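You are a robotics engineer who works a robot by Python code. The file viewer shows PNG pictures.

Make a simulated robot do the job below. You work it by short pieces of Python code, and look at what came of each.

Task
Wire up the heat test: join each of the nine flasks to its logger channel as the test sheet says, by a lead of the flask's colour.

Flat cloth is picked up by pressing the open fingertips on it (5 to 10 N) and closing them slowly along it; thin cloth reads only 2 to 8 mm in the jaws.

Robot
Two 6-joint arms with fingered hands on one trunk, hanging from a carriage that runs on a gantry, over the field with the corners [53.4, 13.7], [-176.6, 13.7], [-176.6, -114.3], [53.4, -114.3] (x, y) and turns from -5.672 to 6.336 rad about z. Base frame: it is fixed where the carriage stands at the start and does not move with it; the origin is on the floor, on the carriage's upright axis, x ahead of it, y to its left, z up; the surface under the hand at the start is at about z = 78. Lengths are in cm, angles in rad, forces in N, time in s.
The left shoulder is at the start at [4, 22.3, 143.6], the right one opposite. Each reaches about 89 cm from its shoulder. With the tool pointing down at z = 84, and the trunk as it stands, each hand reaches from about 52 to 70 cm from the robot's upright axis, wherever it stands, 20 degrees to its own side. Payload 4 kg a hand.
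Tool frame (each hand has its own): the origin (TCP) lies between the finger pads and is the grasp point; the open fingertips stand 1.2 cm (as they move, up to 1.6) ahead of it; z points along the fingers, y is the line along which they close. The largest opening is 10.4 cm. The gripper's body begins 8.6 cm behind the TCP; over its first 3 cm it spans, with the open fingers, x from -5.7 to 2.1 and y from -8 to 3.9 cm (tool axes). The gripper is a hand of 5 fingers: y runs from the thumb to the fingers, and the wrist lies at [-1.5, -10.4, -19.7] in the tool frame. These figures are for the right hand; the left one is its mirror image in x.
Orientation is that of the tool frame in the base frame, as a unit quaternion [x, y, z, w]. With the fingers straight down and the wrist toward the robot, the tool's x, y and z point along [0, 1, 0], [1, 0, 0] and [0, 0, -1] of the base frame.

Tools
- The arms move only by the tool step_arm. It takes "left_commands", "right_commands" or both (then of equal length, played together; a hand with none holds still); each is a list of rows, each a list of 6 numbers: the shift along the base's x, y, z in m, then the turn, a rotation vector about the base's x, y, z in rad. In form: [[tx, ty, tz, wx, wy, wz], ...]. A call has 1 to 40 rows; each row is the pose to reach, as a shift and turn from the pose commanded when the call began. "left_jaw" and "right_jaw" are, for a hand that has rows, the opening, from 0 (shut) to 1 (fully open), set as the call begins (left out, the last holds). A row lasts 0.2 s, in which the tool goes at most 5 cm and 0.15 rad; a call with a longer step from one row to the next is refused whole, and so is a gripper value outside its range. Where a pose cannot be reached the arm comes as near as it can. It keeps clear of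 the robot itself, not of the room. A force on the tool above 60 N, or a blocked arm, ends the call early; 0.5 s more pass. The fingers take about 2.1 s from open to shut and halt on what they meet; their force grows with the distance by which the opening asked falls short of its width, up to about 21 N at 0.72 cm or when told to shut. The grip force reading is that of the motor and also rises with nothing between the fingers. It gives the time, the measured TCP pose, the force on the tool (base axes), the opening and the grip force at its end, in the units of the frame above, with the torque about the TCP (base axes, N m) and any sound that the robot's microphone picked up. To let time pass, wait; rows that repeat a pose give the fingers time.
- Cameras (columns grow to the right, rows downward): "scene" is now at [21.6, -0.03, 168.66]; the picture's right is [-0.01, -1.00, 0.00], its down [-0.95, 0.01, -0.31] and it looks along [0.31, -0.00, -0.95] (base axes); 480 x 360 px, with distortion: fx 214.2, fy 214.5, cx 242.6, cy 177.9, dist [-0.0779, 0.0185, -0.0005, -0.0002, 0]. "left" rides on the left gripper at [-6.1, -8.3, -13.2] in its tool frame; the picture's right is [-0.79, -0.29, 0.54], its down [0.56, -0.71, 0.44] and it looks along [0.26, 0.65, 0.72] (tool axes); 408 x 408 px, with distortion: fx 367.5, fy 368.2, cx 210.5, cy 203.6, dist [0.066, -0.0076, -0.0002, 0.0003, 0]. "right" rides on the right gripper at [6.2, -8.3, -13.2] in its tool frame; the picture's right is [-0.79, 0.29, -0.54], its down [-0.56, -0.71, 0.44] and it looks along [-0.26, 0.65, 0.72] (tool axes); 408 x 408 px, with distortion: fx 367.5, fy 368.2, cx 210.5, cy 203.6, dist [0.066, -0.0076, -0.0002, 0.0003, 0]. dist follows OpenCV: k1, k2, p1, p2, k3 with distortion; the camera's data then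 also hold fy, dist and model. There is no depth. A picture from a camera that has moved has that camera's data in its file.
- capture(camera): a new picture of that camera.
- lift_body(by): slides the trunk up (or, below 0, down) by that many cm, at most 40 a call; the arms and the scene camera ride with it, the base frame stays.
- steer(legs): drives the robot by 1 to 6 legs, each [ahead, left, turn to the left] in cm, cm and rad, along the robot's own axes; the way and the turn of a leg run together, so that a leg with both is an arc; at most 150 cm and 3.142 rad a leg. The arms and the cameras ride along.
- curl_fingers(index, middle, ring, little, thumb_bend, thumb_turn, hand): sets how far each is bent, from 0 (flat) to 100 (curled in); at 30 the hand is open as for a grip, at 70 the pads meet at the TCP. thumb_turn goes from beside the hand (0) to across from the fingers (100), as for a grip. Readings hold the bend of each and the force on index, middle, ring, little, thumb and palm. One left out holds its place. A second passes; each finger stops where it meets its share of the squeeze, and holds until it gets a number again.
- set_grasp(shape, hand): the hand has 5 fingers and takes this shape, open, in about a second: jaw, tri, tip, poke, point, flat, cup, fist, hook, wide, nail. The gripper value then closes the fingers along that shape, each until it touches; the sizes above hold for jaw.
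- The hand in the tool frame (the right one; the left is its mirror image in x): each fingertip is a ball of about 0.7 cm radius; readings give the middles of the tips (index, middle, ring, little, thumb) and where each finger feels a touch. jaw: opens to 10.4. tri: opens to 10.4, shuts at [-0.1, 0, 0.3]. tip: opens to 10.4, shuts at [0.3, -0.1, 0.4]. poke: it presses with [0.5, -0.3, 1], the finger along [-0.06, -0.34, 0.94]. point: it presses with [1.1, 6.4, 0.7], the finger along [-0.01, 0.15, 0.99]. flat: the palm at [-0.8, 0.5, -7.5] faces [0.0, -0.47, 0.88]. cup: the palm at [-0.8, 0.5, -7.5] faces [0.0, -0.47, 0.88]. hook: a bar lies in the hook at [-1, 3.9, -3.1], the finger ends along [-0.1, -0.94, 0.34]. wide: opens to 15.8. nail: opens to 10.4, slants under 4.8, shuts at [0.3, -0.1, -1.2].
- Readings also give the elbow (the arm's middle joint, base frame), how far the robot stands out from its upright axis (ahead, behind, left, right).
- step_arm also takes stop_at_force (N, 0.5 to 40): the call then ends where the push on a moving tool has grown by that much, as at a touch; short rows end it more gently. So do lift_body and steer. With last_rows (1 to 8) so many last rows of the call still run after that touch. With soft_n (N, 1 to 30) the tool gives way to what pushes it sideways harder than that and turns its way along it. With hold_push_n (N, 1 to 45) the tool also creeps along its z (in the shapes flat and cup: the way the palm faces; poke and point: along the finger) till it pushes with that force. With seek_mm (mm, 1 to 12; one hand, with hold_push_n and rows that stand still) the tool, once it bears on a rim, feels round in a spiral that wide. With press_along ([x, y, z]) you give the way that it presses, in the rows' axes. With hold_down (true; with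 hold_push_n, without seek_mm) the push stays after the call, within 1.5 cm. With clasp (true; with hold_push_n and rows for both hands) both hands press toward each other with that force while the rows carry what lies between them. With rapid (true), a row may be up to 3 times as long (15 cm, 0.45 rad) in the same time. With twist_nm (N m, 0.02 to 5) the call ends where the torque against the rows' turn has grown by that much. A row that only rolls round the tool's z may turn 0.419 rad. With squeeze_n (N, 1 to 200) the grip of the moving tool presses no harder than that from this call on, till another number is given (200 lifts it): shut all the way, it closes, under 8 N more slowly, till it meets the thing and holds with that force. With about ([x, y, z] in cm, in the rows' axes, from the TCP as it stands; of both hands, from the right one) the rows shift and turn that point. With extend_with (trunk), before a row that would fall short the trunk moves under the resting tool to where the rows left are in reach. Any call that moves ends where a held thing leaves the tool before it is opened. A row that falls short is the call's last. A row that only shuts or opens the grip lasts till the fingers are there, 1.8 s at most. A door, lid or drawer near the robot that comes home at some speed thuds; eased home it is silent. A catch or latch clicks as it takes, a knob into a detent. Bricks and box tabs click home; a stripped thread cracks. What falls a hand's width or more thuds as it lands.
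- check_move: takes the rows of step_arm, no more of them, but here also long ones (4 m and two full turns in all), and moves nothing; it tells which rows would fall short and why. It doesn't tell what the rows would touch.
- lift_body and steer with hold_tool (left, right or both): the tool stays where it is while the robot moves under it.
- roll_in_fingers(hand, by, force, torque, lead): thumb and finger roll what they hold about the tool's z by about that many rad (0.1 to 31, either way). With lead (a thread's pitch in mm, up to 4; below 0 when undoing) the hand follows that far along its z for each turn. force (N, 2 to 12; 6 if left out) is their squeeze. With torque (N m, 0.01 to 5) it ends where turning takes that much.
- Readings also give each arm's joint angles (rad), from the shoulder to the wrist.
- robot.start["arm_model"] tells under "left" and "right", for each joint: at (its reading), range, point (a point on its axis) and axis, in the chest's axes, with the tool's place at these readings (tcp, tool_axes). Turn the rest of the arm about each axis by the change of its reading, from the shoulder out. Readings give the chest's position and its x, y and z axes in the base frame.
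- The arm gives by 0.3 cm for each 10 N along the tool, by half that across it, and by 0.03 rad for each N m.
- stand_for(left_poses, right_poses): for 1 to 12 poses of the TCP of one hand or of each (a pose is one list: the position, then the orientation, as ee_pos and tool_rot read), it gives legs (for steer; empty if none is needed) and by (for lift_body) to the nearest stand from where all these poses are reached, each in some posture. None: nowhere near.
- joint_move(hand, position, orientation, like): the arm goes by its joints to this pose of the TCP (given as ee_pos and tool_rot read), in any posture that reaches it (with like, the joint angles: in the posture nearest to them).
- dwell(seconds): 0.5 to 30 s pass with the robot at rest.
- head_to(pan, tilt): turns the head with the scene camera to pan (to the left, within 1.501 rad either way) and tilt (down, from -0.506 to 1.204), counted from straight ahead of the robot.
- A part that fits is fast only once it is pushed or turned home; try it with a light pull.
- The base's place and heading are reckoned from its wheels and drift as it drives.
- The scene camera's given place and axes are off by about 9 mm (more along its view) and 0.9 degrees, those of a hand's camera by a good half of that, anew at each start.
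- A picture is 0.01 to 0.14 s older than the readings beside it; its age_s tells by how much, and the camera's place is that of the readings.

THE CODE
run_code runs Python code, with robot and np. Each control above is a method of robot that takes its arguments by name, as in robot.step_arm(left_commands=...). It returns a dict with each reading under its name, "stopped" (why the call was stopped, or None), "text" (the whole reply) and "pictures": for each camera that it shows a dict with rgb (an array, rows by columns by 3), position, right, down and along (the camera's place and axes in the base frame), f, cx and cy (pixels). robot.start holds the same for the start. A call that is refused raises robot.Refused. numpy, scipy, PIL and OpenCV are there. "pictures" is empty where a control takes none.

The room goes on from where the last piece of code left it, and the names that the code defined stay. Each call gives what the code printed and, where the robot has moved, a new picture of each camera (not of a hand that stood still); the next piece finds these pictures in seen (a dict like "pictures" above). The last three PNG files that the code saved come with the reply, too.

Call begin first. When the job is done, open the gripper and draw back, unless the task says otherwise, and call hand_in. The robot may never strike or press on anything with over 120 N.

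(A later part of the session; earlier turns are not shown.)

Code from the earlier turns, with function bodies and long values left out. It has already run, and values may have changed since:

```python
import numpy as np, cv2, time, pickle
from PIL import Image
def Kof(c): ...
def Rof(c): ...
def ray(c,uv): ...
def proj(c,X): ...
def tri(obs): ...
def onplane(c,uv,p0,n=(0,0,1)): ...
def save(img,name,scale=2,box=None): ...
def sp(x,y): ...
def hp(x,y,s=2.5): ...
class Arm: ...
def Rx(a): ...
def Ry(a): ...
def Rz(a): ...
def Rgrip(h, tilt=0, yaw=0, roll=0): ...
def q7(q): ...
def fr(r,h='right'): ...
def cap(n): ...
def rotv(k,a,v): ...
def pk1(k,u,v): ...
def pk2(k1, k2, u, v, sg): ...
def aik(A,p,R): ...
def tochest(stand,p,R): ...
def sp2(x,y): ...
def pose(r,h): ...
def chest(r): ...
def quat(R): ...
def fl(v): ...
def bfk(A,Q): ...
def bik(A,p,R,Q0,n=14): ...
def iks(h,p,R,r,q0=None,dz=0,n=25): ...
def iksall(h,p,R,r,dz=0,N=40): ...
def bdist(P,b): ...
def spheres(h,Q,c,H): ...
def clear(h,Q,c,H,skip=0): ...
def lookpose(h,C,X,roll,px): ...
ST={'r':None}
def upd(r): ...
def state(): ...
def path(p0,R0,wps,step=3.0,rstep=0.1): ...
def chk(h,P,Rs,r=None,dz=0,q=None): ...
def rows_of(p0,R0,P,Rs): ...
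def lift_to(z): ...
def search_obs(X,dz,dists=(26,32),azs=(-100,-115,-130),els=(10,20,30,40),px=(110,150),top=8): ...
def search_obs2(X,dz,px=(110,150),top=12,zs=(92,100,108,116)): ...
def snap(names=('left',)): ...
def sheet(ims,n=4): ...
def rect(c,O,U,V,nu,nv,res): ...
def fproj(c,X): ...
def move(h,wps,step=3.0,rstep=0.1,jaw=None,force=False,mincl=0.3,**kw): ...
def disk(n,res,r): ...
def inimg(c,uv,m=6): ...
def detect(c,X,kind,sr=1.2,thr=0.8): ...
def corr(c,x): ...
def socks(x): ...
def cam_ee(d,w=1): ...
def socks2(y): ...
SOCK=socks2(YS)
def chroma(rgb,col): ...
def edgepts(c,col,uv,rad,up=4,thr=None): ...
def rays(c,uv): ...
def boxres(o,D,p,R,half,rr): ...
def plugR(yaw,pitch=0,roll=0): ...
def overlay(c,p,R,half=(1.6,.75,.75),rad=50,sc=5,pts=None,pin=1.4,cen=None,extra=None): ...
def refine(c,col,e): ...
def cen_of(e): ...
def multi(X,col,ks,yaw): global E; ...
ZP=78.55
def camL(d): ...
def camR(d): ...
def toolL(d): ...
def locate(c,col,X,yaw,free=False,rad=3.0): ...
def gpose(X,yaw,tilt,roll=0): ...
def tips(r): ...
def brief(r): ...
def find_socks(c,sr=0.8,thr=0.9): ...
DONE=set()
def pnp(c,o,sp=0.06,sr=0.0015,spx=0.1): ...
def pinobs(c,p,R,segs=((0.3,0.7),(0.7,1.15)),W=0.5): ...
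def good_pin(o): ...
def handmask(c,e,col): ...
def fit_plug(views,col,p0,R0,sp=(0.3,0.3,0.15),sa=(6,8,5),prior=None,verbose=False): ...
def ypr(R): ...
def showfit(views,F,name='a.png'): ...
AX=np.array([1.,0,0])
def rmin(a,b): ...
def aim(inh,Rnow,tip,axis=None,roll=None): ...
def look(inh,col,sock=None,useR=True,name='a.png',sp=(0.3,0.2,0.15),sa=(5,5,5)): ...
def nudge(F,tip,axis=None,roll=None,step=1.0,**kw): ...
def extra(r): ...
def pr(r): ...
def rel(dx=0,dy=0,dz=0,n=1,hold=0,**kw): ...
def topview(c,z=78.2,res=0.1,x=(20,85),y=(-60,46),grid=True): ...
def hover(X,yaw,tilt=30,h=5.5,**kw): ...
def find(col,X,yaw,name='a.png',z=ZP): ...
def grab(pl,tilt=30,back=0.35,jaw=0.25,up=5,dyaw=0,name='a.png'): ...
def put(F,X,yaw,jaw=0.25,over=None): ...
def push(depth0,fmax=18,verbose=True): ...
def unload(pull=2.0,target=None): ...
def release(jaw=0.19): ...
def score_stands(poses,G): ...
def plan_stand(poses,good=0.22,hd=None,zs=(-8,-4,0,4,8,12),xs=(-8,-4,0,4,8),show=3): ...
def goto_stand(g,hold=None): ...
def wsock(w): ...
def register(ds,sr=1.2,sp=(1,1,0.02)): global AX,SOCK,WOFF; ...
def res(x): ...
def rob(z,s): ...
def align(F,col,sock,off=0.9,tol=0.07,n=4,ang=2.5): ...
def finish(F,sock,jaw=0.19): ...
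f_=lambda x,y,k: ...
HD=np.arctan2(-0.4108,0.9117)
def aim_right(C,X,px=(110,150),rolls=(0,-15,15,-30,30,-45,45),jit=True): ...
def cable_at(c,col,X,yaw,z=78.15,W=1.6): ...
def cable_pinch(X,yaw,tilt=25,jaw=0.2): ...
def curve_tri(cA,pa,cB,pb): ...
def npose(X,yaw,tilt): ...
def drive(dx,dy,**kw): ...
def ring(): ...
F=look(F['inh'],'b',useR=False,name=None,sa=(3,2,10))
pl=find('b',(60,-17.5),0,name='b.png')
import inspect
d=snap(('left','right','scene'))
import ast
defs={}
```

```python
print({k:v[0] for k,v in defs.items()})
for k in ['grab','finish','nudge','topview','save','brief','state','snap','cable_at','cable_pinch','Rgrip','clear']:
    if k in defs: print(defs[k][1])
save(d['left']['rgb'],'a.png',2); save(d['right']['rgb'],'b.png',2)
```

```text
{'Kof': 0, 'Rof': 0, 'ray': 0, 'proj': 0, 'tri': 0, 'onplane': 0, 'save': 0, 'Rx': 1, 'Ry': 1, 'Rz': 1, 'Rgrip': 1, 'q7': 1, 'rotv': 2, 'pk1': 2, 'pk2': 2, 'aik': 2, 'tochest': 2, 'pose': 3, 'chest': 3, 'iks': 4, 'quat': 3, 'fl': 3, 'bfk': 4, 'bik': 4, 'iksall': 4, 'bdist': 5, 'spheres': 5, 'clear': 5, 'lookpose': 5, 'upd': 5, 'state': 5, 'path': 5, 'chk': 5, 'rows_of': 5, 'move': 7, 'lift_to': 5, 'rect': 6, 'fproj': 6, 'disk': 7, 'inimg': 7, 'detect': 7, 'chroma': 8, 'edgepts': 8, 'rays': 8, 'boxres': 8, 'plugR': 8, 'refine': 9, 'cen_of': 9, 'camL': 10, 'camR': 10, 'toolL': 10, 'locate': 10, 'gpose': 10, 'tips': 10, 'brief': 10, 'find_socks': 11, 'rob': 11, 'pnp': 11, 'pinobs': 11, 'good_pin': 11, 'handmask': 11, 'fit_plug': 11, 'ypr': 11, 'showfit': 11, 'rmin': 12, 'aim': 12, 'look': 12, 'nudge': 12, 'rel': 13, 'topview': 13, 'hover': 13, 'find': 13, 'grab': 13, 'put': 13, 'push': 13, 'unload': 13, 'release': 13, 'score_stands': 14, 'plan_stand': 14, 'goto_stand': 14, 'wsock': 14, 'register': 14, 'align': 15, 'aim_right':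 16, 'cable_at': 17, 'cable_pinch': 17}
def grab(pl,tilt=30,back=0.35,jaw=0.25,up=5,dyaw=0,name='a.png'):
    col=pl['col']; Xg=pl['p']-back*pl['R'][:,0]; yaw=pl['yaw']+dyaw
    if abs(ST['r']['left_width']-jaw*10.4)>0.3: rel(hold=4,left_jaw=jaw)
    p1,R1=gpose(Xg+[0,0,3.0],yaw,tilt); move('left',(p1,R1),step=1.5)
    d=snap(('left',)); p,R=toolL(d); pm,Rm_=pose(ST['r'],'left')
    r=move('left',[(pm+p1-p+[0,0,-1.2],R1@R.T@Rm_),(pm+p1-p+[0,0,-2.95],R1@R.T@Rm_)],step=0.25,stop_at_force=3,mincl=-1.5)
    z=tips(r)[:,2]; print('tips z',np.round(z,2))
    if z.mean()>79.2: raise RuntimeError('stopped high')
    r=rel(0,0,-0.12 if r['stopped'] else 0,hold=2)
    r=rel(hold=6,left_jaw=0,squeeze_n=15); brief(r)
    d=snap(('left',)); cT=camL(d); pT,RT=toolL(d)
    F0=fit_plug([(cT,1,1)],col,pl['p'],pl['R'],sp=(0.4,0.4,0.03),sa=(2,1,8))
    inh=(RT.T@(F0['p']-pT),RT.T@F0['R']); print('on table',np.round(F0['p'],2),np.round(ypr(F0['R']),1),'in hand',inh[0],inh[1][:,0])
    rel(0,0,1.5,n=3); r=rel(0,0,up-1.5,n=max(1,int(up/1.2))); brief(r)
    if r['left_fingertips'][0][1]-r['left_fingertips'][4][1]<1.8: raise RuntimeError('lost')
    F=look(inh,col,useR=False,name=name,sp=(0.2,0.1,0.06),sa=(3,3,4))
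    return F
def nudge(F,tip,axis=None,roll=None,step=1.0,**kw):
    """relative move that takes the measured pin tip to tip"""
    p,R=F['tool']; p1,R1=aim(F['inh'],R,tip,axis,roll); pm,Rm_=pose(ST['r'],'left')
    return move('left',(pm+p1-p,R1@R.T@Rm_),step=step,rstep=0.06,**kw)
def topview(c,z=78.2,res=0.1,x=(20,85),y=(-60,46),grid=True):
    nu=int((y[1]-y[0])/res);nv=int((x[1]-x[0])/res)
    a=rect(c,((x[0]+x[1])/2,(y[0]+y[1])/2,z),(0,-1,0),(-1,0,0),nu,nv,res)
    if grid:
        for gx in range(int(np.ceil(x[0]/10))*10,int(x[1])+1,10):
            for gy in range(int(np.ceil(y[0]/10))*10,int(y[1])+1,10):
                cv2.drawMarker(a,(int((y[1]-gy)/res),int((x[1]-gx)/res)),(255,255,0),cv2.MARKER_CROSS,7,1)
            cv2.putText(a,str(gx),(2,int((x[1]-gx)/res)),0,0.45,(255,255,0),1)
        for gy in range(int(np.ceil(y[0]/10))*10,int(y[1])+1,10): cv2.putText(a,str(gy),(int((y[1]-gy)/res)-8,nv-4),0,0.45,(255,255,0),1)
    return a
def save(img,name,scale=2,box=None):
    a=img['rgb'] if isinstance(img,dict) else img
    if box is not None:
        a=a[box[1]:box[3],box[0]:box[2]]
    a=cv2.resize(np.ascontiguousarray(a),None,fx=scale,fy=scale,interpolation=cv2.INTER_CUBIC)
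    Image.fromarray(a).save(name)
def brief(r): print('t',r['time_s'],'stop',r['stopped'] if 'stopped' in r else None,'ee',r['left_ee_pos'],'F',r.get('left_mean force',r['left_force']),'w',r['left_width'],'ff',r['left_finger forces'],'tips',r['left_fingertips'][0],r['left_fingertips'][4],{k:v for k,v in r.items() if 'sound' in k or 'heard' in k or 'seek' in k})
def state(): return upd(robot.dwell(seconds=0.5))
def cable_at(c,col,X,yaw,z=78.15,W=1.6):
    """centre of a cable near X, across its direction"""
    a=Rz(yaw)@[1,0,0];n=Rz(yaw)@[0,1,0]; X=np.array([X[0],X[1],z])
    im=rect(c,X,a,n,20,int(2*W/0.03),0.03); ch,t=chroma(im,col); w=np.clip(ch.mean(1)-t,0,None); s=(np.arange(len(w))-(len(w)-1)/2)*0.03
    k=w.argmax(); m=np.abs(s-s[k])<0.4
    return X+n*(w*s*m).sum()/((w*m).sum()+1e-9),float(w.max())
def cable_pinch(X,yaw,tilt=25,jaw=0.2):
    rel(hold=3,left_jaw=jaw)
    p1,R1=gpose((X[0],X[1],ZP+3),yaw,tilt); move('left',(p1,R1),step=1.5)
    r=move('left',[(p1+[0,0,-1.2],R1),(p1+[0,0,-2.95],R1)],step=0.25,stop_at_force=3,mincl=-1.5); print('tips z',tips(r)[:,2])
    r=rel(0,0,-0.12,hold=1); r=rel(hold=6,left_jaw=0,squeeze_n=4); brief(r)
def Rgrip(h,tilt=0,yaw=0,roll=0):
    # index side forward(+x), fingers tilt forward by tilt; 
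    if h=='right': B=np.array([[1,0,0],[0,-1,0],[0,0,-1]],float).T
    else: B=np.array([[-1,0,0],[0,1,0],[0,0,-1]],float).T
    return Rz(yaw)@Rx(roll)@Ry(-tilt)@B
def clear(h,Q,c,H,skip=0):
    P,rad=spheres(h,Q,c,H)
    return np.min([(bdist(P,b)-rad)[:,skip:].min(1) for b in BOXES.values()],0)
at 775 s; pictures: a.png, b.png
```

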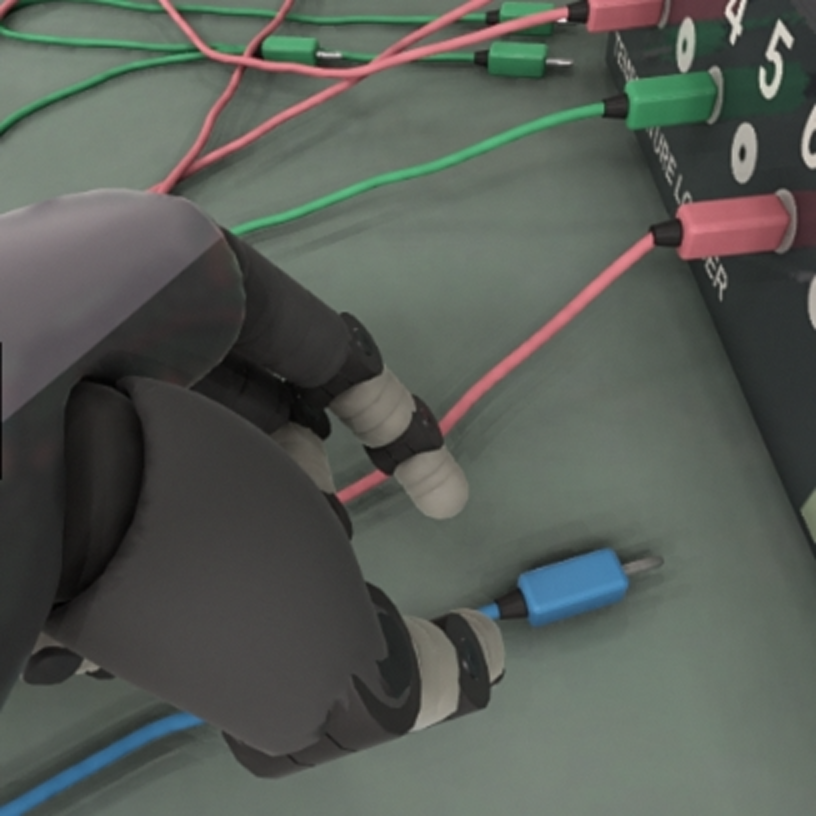

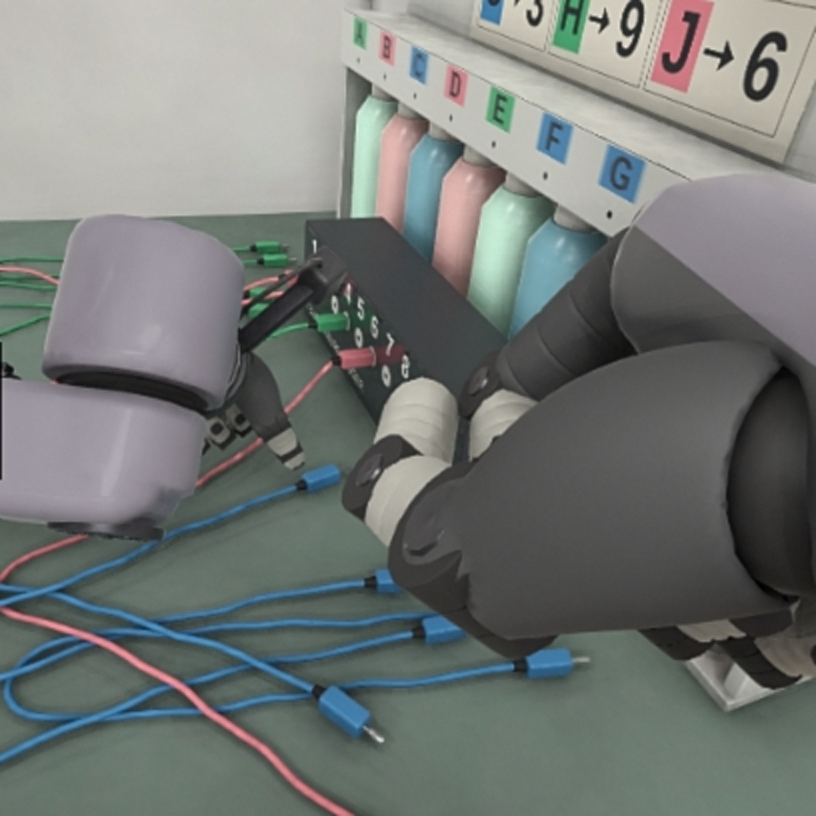

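```python
for k in ['push','unload','release']: print(defs[k][1])
import dis
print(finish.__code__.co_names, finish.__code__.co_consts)
F=grab(pl,jaw=0.22,up=5,back=0.45)
```

```text
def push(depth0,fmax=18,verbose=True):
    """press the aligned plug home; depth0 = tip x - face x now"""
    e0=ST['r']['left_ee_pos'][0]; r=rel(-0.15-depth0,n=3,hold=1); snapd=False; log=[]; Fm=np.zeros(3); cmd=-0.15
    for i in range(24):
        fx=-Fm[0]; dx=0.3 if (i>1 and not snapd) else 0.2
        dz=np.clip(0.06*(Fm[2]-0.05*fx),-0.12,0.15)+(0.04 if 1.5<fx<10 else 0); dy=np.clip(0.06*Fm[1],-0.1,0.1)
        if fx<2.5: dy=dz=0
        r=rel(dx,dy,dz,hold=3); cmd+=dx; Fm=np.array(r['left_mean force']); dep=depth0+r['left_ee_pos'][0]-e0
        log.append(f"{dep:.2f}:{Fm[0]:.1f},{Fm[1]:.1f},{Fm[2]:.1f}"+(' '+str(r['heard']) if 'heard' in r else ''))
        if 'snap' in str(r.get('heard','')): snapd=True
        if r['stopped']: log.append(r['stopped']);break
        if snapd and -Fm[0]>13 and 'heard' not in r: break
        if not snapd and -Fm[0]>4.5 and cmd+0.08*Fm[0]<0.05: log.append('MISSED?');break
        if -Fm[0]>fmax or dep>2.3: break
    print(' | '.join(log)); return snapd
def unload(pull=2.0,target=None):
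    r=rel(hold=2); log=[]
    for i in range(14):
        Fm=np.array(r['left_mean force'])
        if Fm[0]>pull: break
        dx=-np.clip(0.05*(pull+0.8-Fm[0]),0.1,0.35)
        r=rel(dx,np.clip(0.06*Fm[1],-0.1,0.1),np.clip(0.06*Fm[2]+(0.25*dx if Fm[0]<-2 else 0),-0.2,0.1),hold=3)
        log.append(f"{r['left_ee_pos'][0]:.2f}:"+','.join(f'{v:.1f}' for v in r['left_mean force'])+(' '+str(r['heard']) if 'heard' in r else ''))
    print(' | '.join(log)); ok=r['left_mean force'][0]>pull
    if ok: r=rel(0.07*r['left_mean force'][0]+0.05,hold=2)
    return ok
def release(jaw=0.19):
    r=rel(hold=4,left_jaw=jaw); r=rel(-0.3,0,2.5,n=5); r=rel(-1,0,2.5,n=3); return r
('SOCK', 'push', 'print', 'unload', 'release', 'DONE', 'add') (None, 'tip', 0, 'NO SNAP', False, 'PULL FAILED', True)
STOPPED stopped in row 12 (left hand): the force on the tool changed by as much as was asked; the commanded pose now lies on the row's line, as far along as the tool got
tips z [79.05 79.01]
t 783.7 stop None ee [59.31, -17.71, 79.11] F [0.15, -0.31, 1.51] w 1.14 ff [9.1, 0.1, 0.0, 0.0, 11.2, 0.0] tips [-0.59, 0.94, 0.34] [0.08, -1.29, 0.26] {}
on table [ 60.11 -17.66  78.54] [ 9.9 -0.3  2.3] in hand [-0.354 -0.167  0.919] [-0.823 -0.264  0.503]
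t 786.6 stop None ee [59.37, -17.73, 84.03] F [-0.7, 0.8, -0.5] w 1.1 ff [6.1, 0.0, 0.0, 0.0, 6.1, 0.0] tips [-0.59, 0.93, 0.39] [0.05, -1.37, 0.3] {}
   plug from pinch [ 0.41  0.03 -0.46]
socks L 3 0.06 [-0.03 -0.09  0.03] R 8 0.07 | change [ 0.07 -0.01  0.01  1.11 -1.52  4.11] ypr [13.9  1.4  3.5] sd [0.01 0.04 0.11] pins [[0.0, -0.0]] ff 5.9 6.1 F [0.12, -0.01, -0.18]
at 787 s; pictures: scene, left, a.png
```

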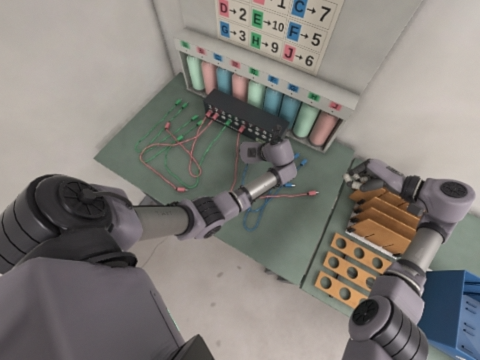

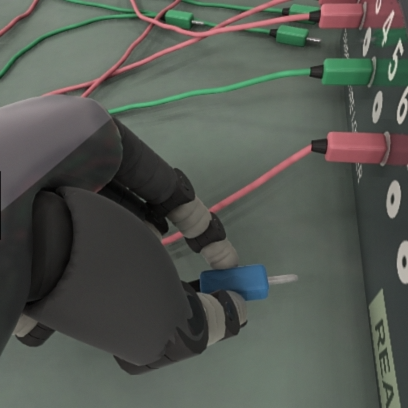

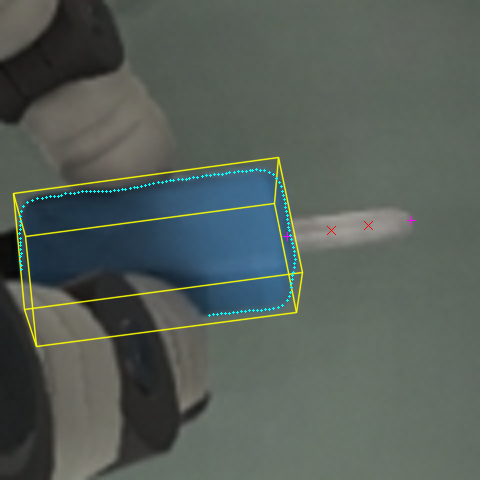

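```python
p,R=F['tool']
T0=aim(F['inh'],R,SOCK['5']-3.0*AX+[0,0,4.5],roll=0)
T1=aim(F['inh'],R,SOCK['5']-2.5*AX,roll=0)
T2=aim(F['inh'],R,SOCK['5']+1.4*AX,roll=0)
g=plan_stand([T0,T1,T2],xs=(-8,-6,-4,-2,0),zs=(-8,-4,0),hd=(HD,))
move('left',[(p+[0,0,4.5],R),T0])
brief(ST['r'])
```

```text
here [0.37 0.47 0.47]
[ -4.   -38.   134.    -0.42] [0.4  0.53 0.54]
[ -4.   -42.   134.    -0.42] [0.43 0.57 0.62]
[ -2.   -42.   134.    -0.42] [0.4  0.54 0.6 ]
t 789.0 stop None ee [60.71, -5.67, 89.24] F [0.3, -0.1, 0.0] w 1.14 ff [6.0, 0.0, 0.0, 0.0, 6.0, 0.0] tips [-0.59, 0.93, 0.39] [0.07, -1.32, 0.21] {}
at 789 s; pictures: scene, left
```

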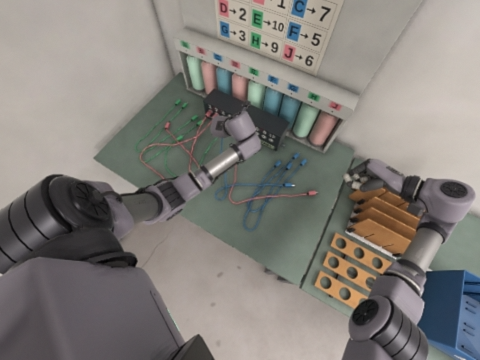

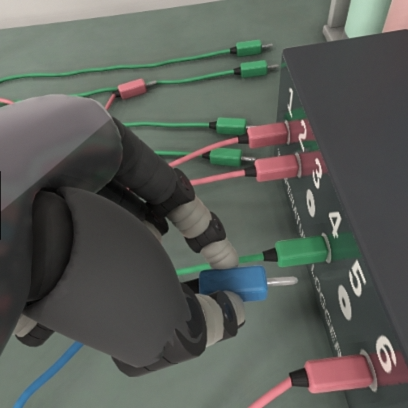

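```python
r=goto_stand(np.r_[1,-38,134,HD],hold='left')
d=snap(('left','right')); register([d])
save(d['right']['rgb'],'b.png',2)
print(camR(d)['position'])
```

```text
stand [0.7, -37.84, 133.96] -0.424 hand [60.37, -5.49, 89.1]
registered [-0.019 -0.026 -0.002] sd [0.043 0.043 0.001] n [2, 9] max res 0.9
[ 49.079 -64.85  117.317]
at 792 s; pictures: scene, right, b.png
```

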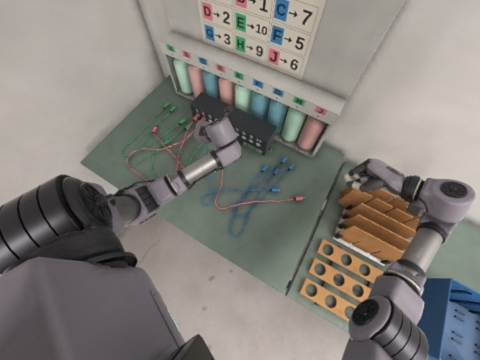

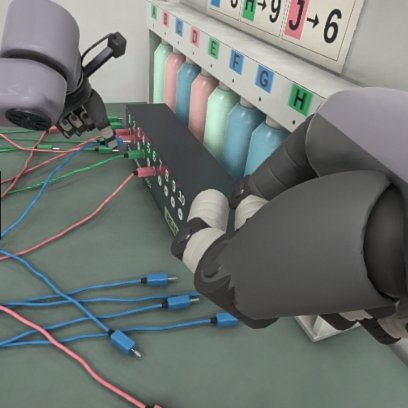

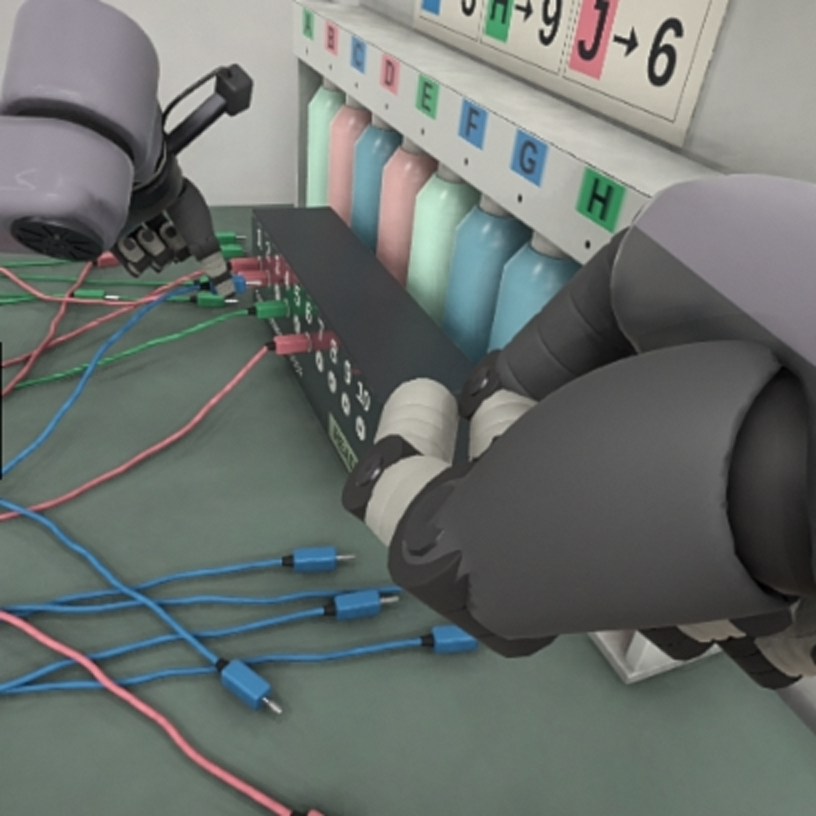

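```python
p,R=toolL(d)
T1=aim(F['inh'],R,SOCK['5']-2.6*AX,roll=0)
r=move('left',T1,step=1.0,stop_at_force=4); brief(r)
F=look(F['inh'],'b','5',sp=(0.2,0.1,0.08),sa=(3,2.5,5))
```

```text
t 794.1 stop None ee [61.14, -5.73, 84.75] F [-0.2, 0.2, -0.8] w 1.2 ff [6.1, 0.0, 0.0, 0.0, 6.2, 0.1] tips [-0.59, 0.93, 0.39] [-0.01, -1.35, 0.23] {}
   plug from pinch [ 0.36  0.03 -0.49]
socks L 2 0.03 [-0.09 -0.01 -0.02] R 9 0.04 | change [-0.02  0.    0.03  0.72 -2.3  -2.44] ypr [-2.9  2.2  4.4] sd [0.01 0.02 0.05] pins [[0.0, 0.01], [-0.03, 0.0]] ff 6.2 6.2 F [-0.35, -0.12, -0.44]
   tip - socket [-2.664 -0.268  0.256]
at 795 s; pictures: scene, left, a.png
```

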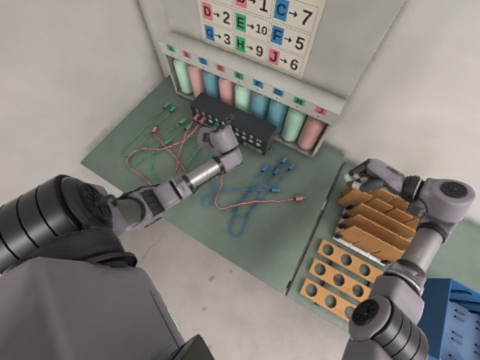

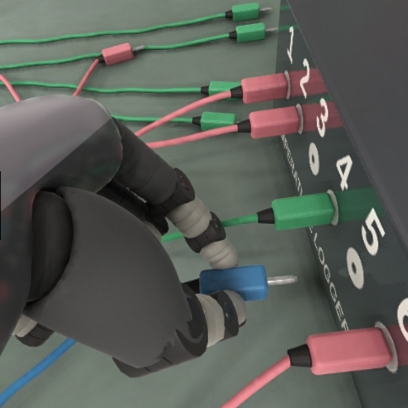

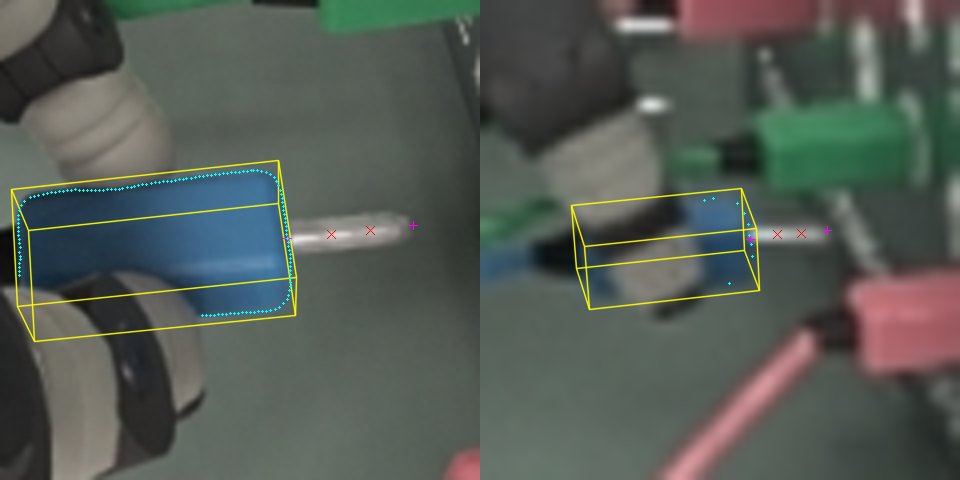

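```python
F=align(F,'b','5')
```

```text
plug from pinch [ 0.35  0.03 -0.5 ]
socks L 1 0.0 [ 0.01  0.04 -0.01] R 9 0.03 | change [-0.01  0.01 -0.01  0.28 -0.04  0.08] ypr [0.1 0.3 4.8] sd [0.01 0.03 0.06] pins [[-0.0, 0.01], [None, None]] ff 6.3 6.1 F [-0.03, 0.11, -0.27]
   tip - socket [-0.837  0.051 -0.031]
at 796 s; pictures: scene, left, a.png
```

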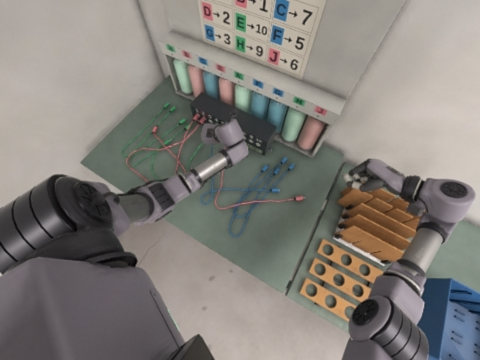

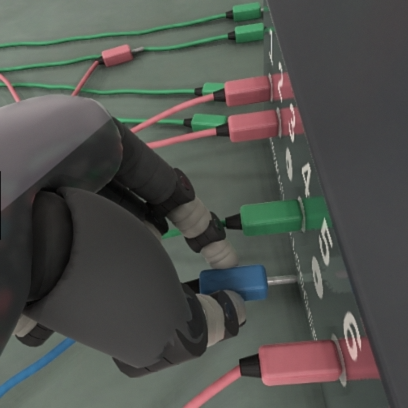

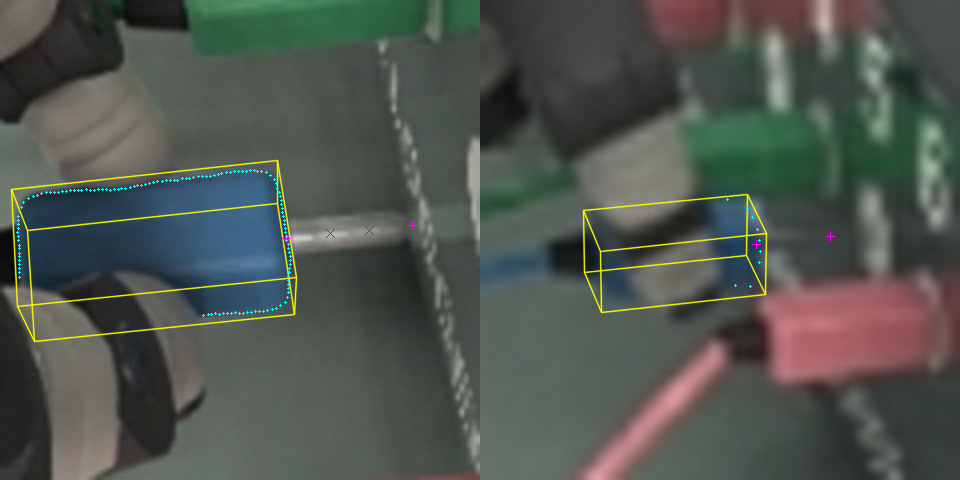

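```python
print(finish(F,'5'),DONE)
```

```text
-0.13:-1.3,0.2,-0.1 | 0.30:-0.8,-0.1,0.1 | 0.50:-2.1,-0.1,0.1 | 0.67:-3.0,0.4,0.2 | 0.88:-5.1,-0.0,0.0 | 1.07:-8.2,-0.5,1.0 | 1.18:-11.5,-1.4,1.1 | 1.62:-10.6,-0.5,0.1 snap | 1.46:-12.0,-1.2,1.6 | 1.50:-15.5,-0.4,2.0
65.22:-10.5,-0.1,-0.6 | 65.28:-6.6,-0.1,-0.6 | 65.07:-1.1,-0.4,-0.9 | 65.02:0.8,0.8,1.4 | 65.05:5.0,0.9,-0.9
True {'6', '4', '1', '2', '5'}
at 817 s; pictures: scene, left
```

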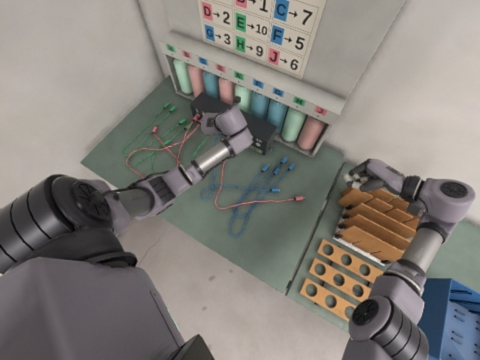

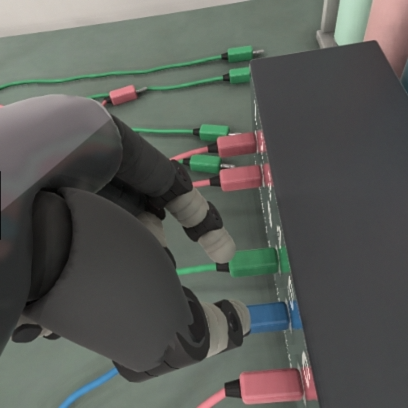

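```python
move('left',gpose((52,-12,98),0,30))
r=goto_stand(np.r_[-6,-60,134,HD])
d=snap(('left','right','scene'))
cl_=camL(d)
Image.fromarray(topview(cl_,res=0.06,x=(22,75),y=(-58,0))).save('a.png')
Image.fromarray(topview(camR(d),res=0.06,x=(22,75),y=(-58,0))).save('b.png')
```

```text
stand [-6.03, -59.58, 133.9] -0.425 hand [44.97, -33.69, 98.25]
at 821 s; pictures: scene, right, left, a.png, b.png
```

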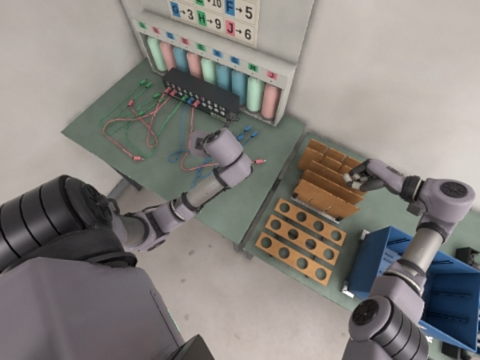

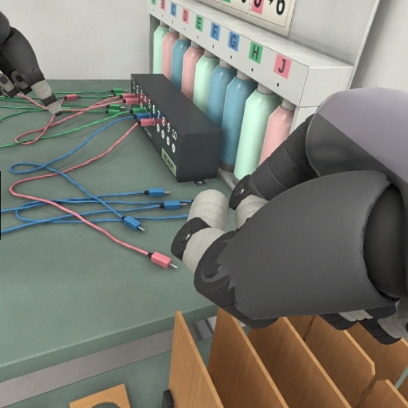

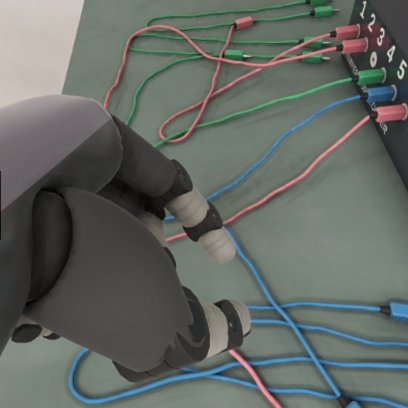

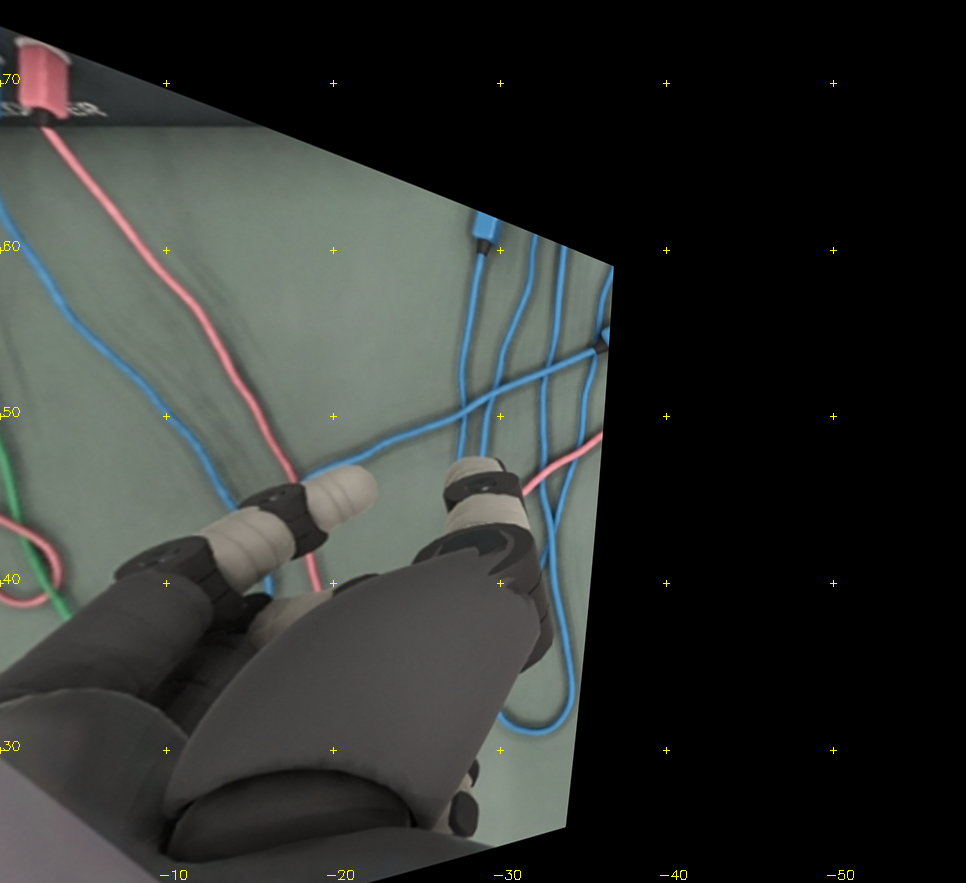

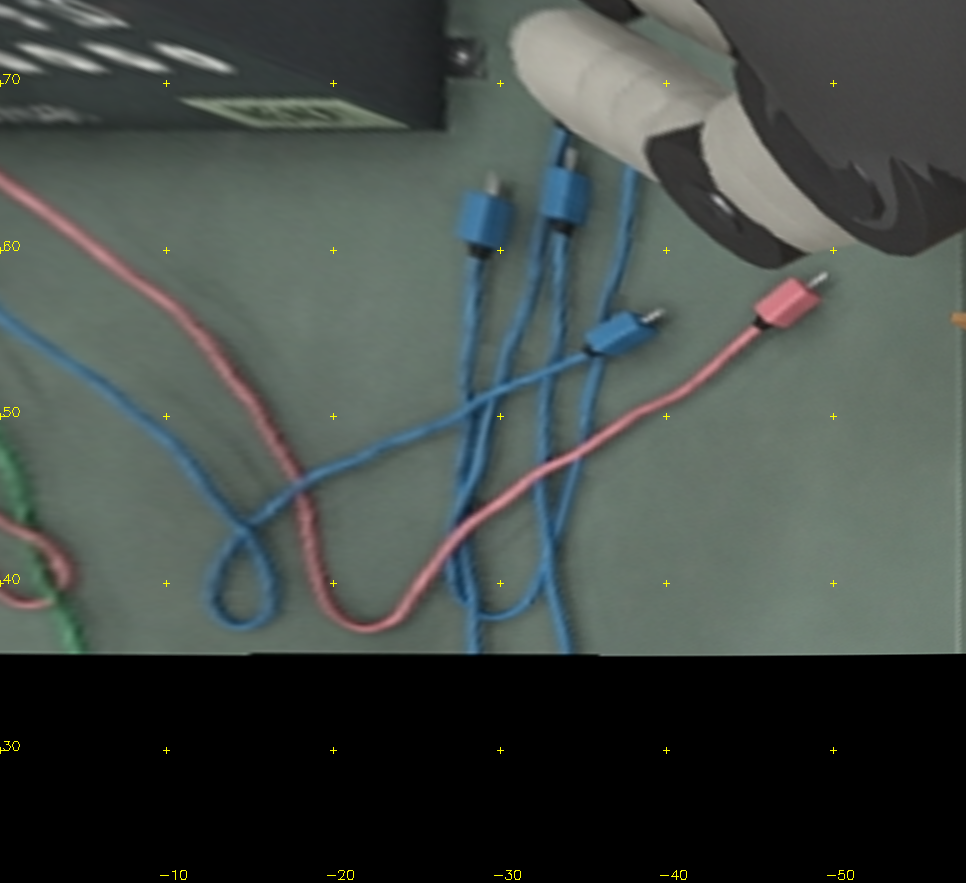

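```python
T=gpose((55,-37.5,ZP),-55,30); T2=gpose((57,-48,ZP),-38,30); T3=gpose((32,-14,ZP),-30,30); T4=gpose((55,-37.5,ZP+8),-55,30)
g=plan_stand([T,T2,T4],xs=(-20,-16,-12,-8,-4,0),zs=(-8,-4,0),hd=(HD,))
g=plan_stand([T,T4,T3],xs=(-28,-24,-20,-16,-12,-8,-4,0),zs=(-8,-4,0),hd=(HD,))
```

```text
here [0.38 0.2  0.62]
[-12.   -66.   126.    -0.42] [0.49 0.4  0.47]
[-12.   -66.   130.    -0.42] [0.38 0.38 0.57]
[-16.   -66.   126.    -0.42] [0.47 0.41 0.55]
here [ 0.38  0.62 -0.01]
[-20.   -54.   130.    -0.42] [0.39 0.49 0.48]
[-12.   -54.   134.    -0.42] [0.38 0.46 0.36]
[-16.   -54.   130.    -0.42] [0.44 0.49 0.37]
at 821 s; pictures: none, as the robot has not moved
```

```python
r=goto_stand(np.r_[-14,-58,130,HD])
hover((55,-37.5),-50,h=8)
pl=find('b',(55,-37.5),-58)
d=snap(('left',)); save(d['left']['rgb'],'b.png',2)
Image.fromarray(topview(camL(d),res=0.04,x=(35,72),y=(-52,-18))).save('c.png')
```

```text
stand [-13.66, -58.13, 130.0] -0.426 hand [37.24, -32.06, 94.41]
plug [ 55.17 -37.71  78.55] -60.1 inliers 0.52
at 827 s; pictures: scene, right, left, a.png, b.png, c.png
```

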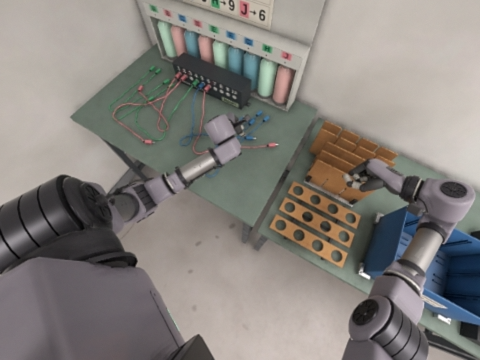

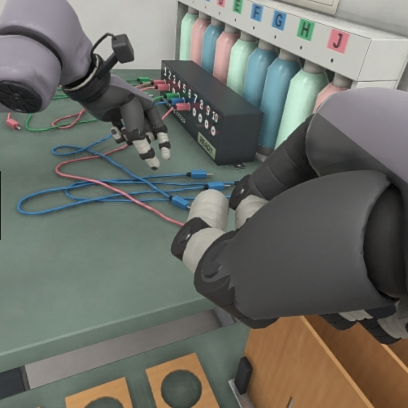

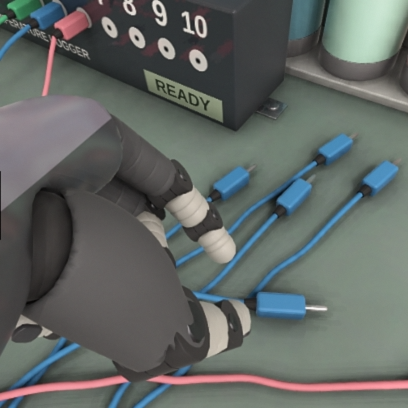

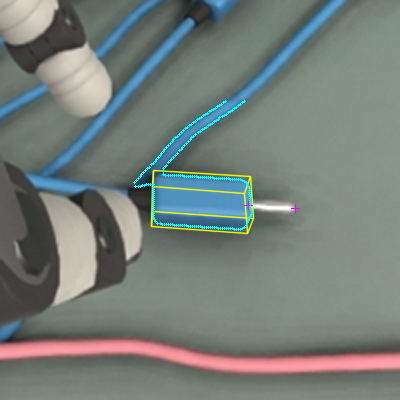

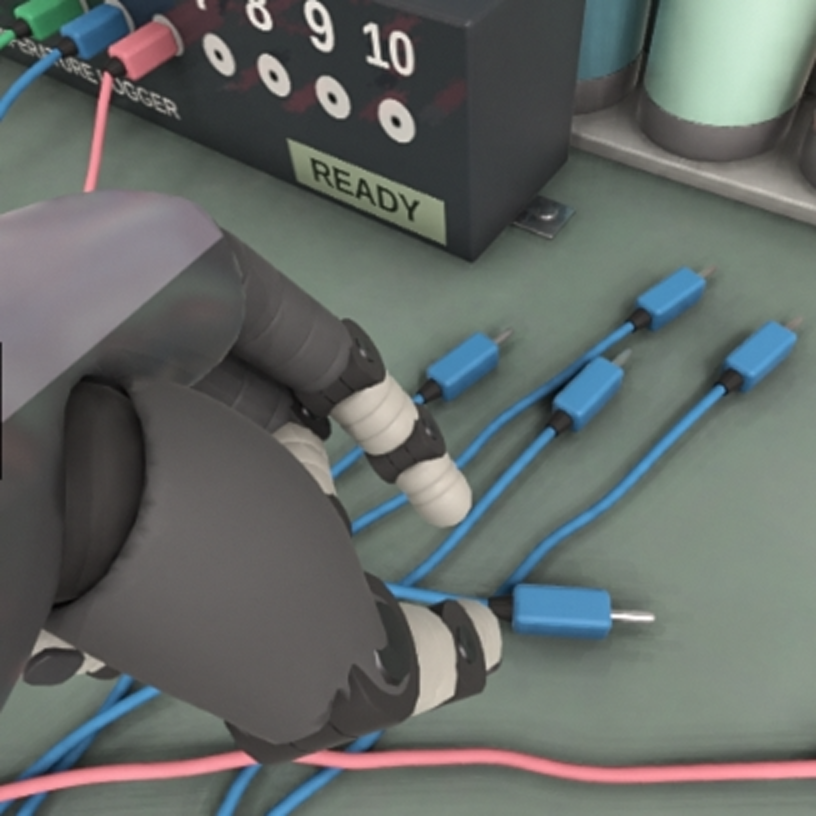

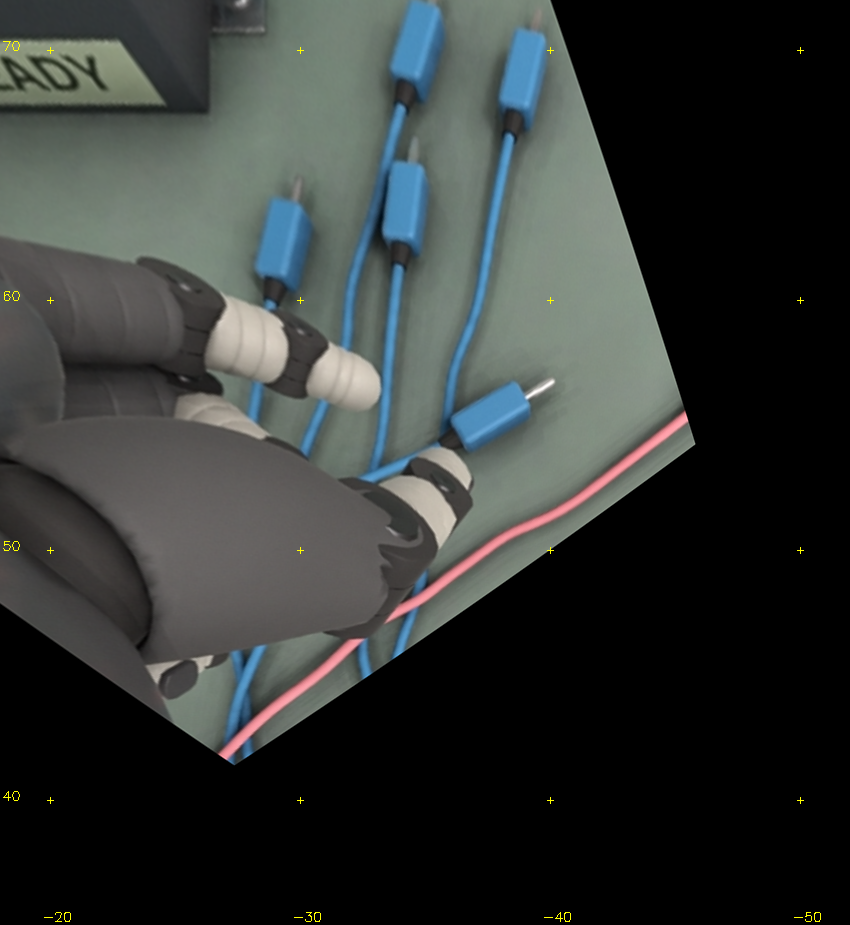

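```python
F=grab(pl,jaw=0.2,up=7,back=-0.5)
```

```text
STOPPED stopped in row 12 (left hand): the force on the tool changed by as much as was asked; the commanded pose now lies on the row's line, as far along as the tool got
tips z [78.93 78.97]
t 835.0 stop None ee [55.21, -37.77, 79.22] F [-0.63, -1.06, 3.78] w 0.81 ff [14.8, 0.1, 0.0, 0.0, 18.5, 0.0] tips [-0.59, 0.91, 0.36] [0.1, -1.13, 0.34] {}
on table [ 55.19 -37.59  78.55] [-65.5  -0.1   0.7] in hand [0.43  0.154 0.49 ] [-0.807 -0.311  0.502]
t 838.0 stop None ee [54.99, -37.72, 85.86] F [-0.3, -0.9, -0.4] w 0.77 ff [7.4, 0.0, 0.1, 0.0, 7.4, 0.1] tips [-0.56, 1.14, 0.42] [0.09, -1.19, 0.35] {}
   plug from pinch [-0.5  -0.05 -0.45]
socks L 3 0.02 [-0.03  0.   -0.01] R 10 0.05 | change [ 0.04 -0.02 -0.01  1.64 -0.21  2.51] ypr [-63.   -0.1   2.5] sd [0.01 0.05 0.12] pins [[-0.01, -0.0]] ff 7.4 7.5 F [0.08, 0.01, 0.0]
at 839 s; pictures: scene, left, a.png
```

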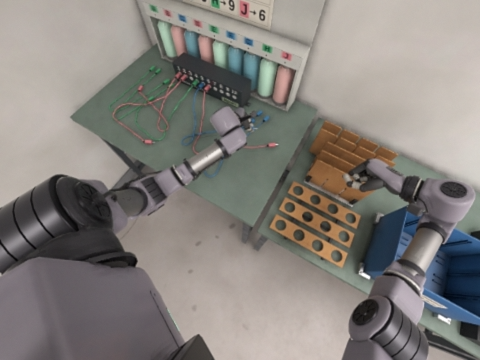

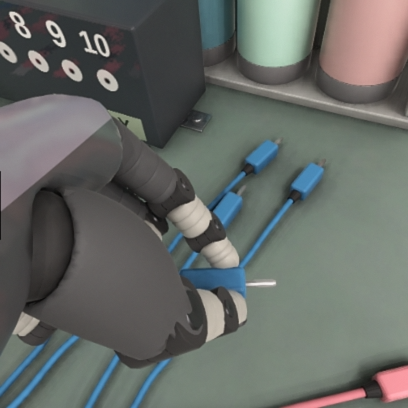

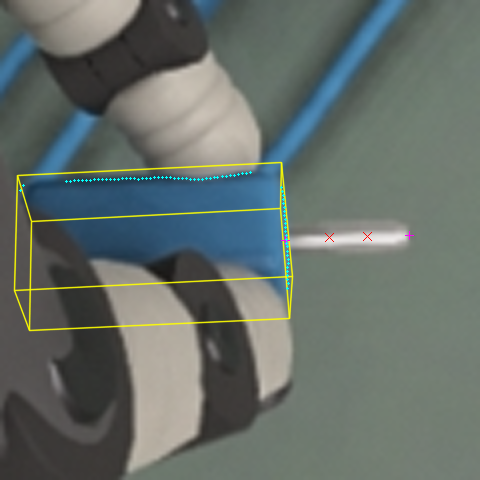

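```python
p,R=pose(ST['r'],'left')
r=move('left',[gpose((51,-33,93),-55,30),gpose((44,-26,98),-50,30)],step=2); brief(r)
r=goto_stand(np.r_[-23,-53,130,HD])
d=snap(('left','right','scene'))
save(d['right']['rgb'],'a.png',2)
save(d['scene']['rgb'],'b.png',4,(100,50,340,230))
```

```text
Traceback (most recent call last):
  File "code130", line 2, in <module>
    r=move('left',[gpose((51,-33,93),-55,30),gpose((44,-26,98),-50,30)],step=2); brief(r)
RuntimeError: path check: margin [ 0.67  0.72  0.68  0.61  0.55  0.5   0.44 -9.   -9.   -9.   -9.  ] clear [ 9.6 11.1 12.5 14.  15.5 16.3 17.1 17.7 18.  17.5 17.6] other [28.3 29.3 30.3 31.4 32.7 34.5 35.8 36.3 33.8 31.5 29.3]
at 839 s; pictures: none, as the robot has not moved
```

```python
r=move('left',[gpose((53,-34,91),-52,30)],step=2); brief(r)
r=goto_stand(np.r_[-23,-49,136,HD]); brief(r)
d=snap(('left','right','scene'))
save(d['right']['rgb'],'a.png',2)
save(d['scene']['rgb'],'b.png',4,(100,50,340,230))
```

```text
t 839.8 stop None ee [52.94, -33.86, 91.34] F [0.5, -0.5, 0.5] w 0.77 ff [7.5, 0.1, 0.0, 0.2, 7.5, 0.1] tips [-0.56, 1.14, 0.42] [0.09, -1.19, 0.35] {}
stand [-23.01, -49.03, 135.71] -0.42 hand [43.47, -24.63, 97.37]
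t 842.8 stop None ee [43.47, -24.63, 97.37] F [-0.6, 0.4, -0.5] w 0.72 ff [7.0, 0.1, 0.2, 0.0, 7.1, 0.0] tips [-0.56, 1.14, 0.42] [-0.07, -1.28, 0.34] {}
at 843 s; pictures: scene, right, left, a.png, b.png
```

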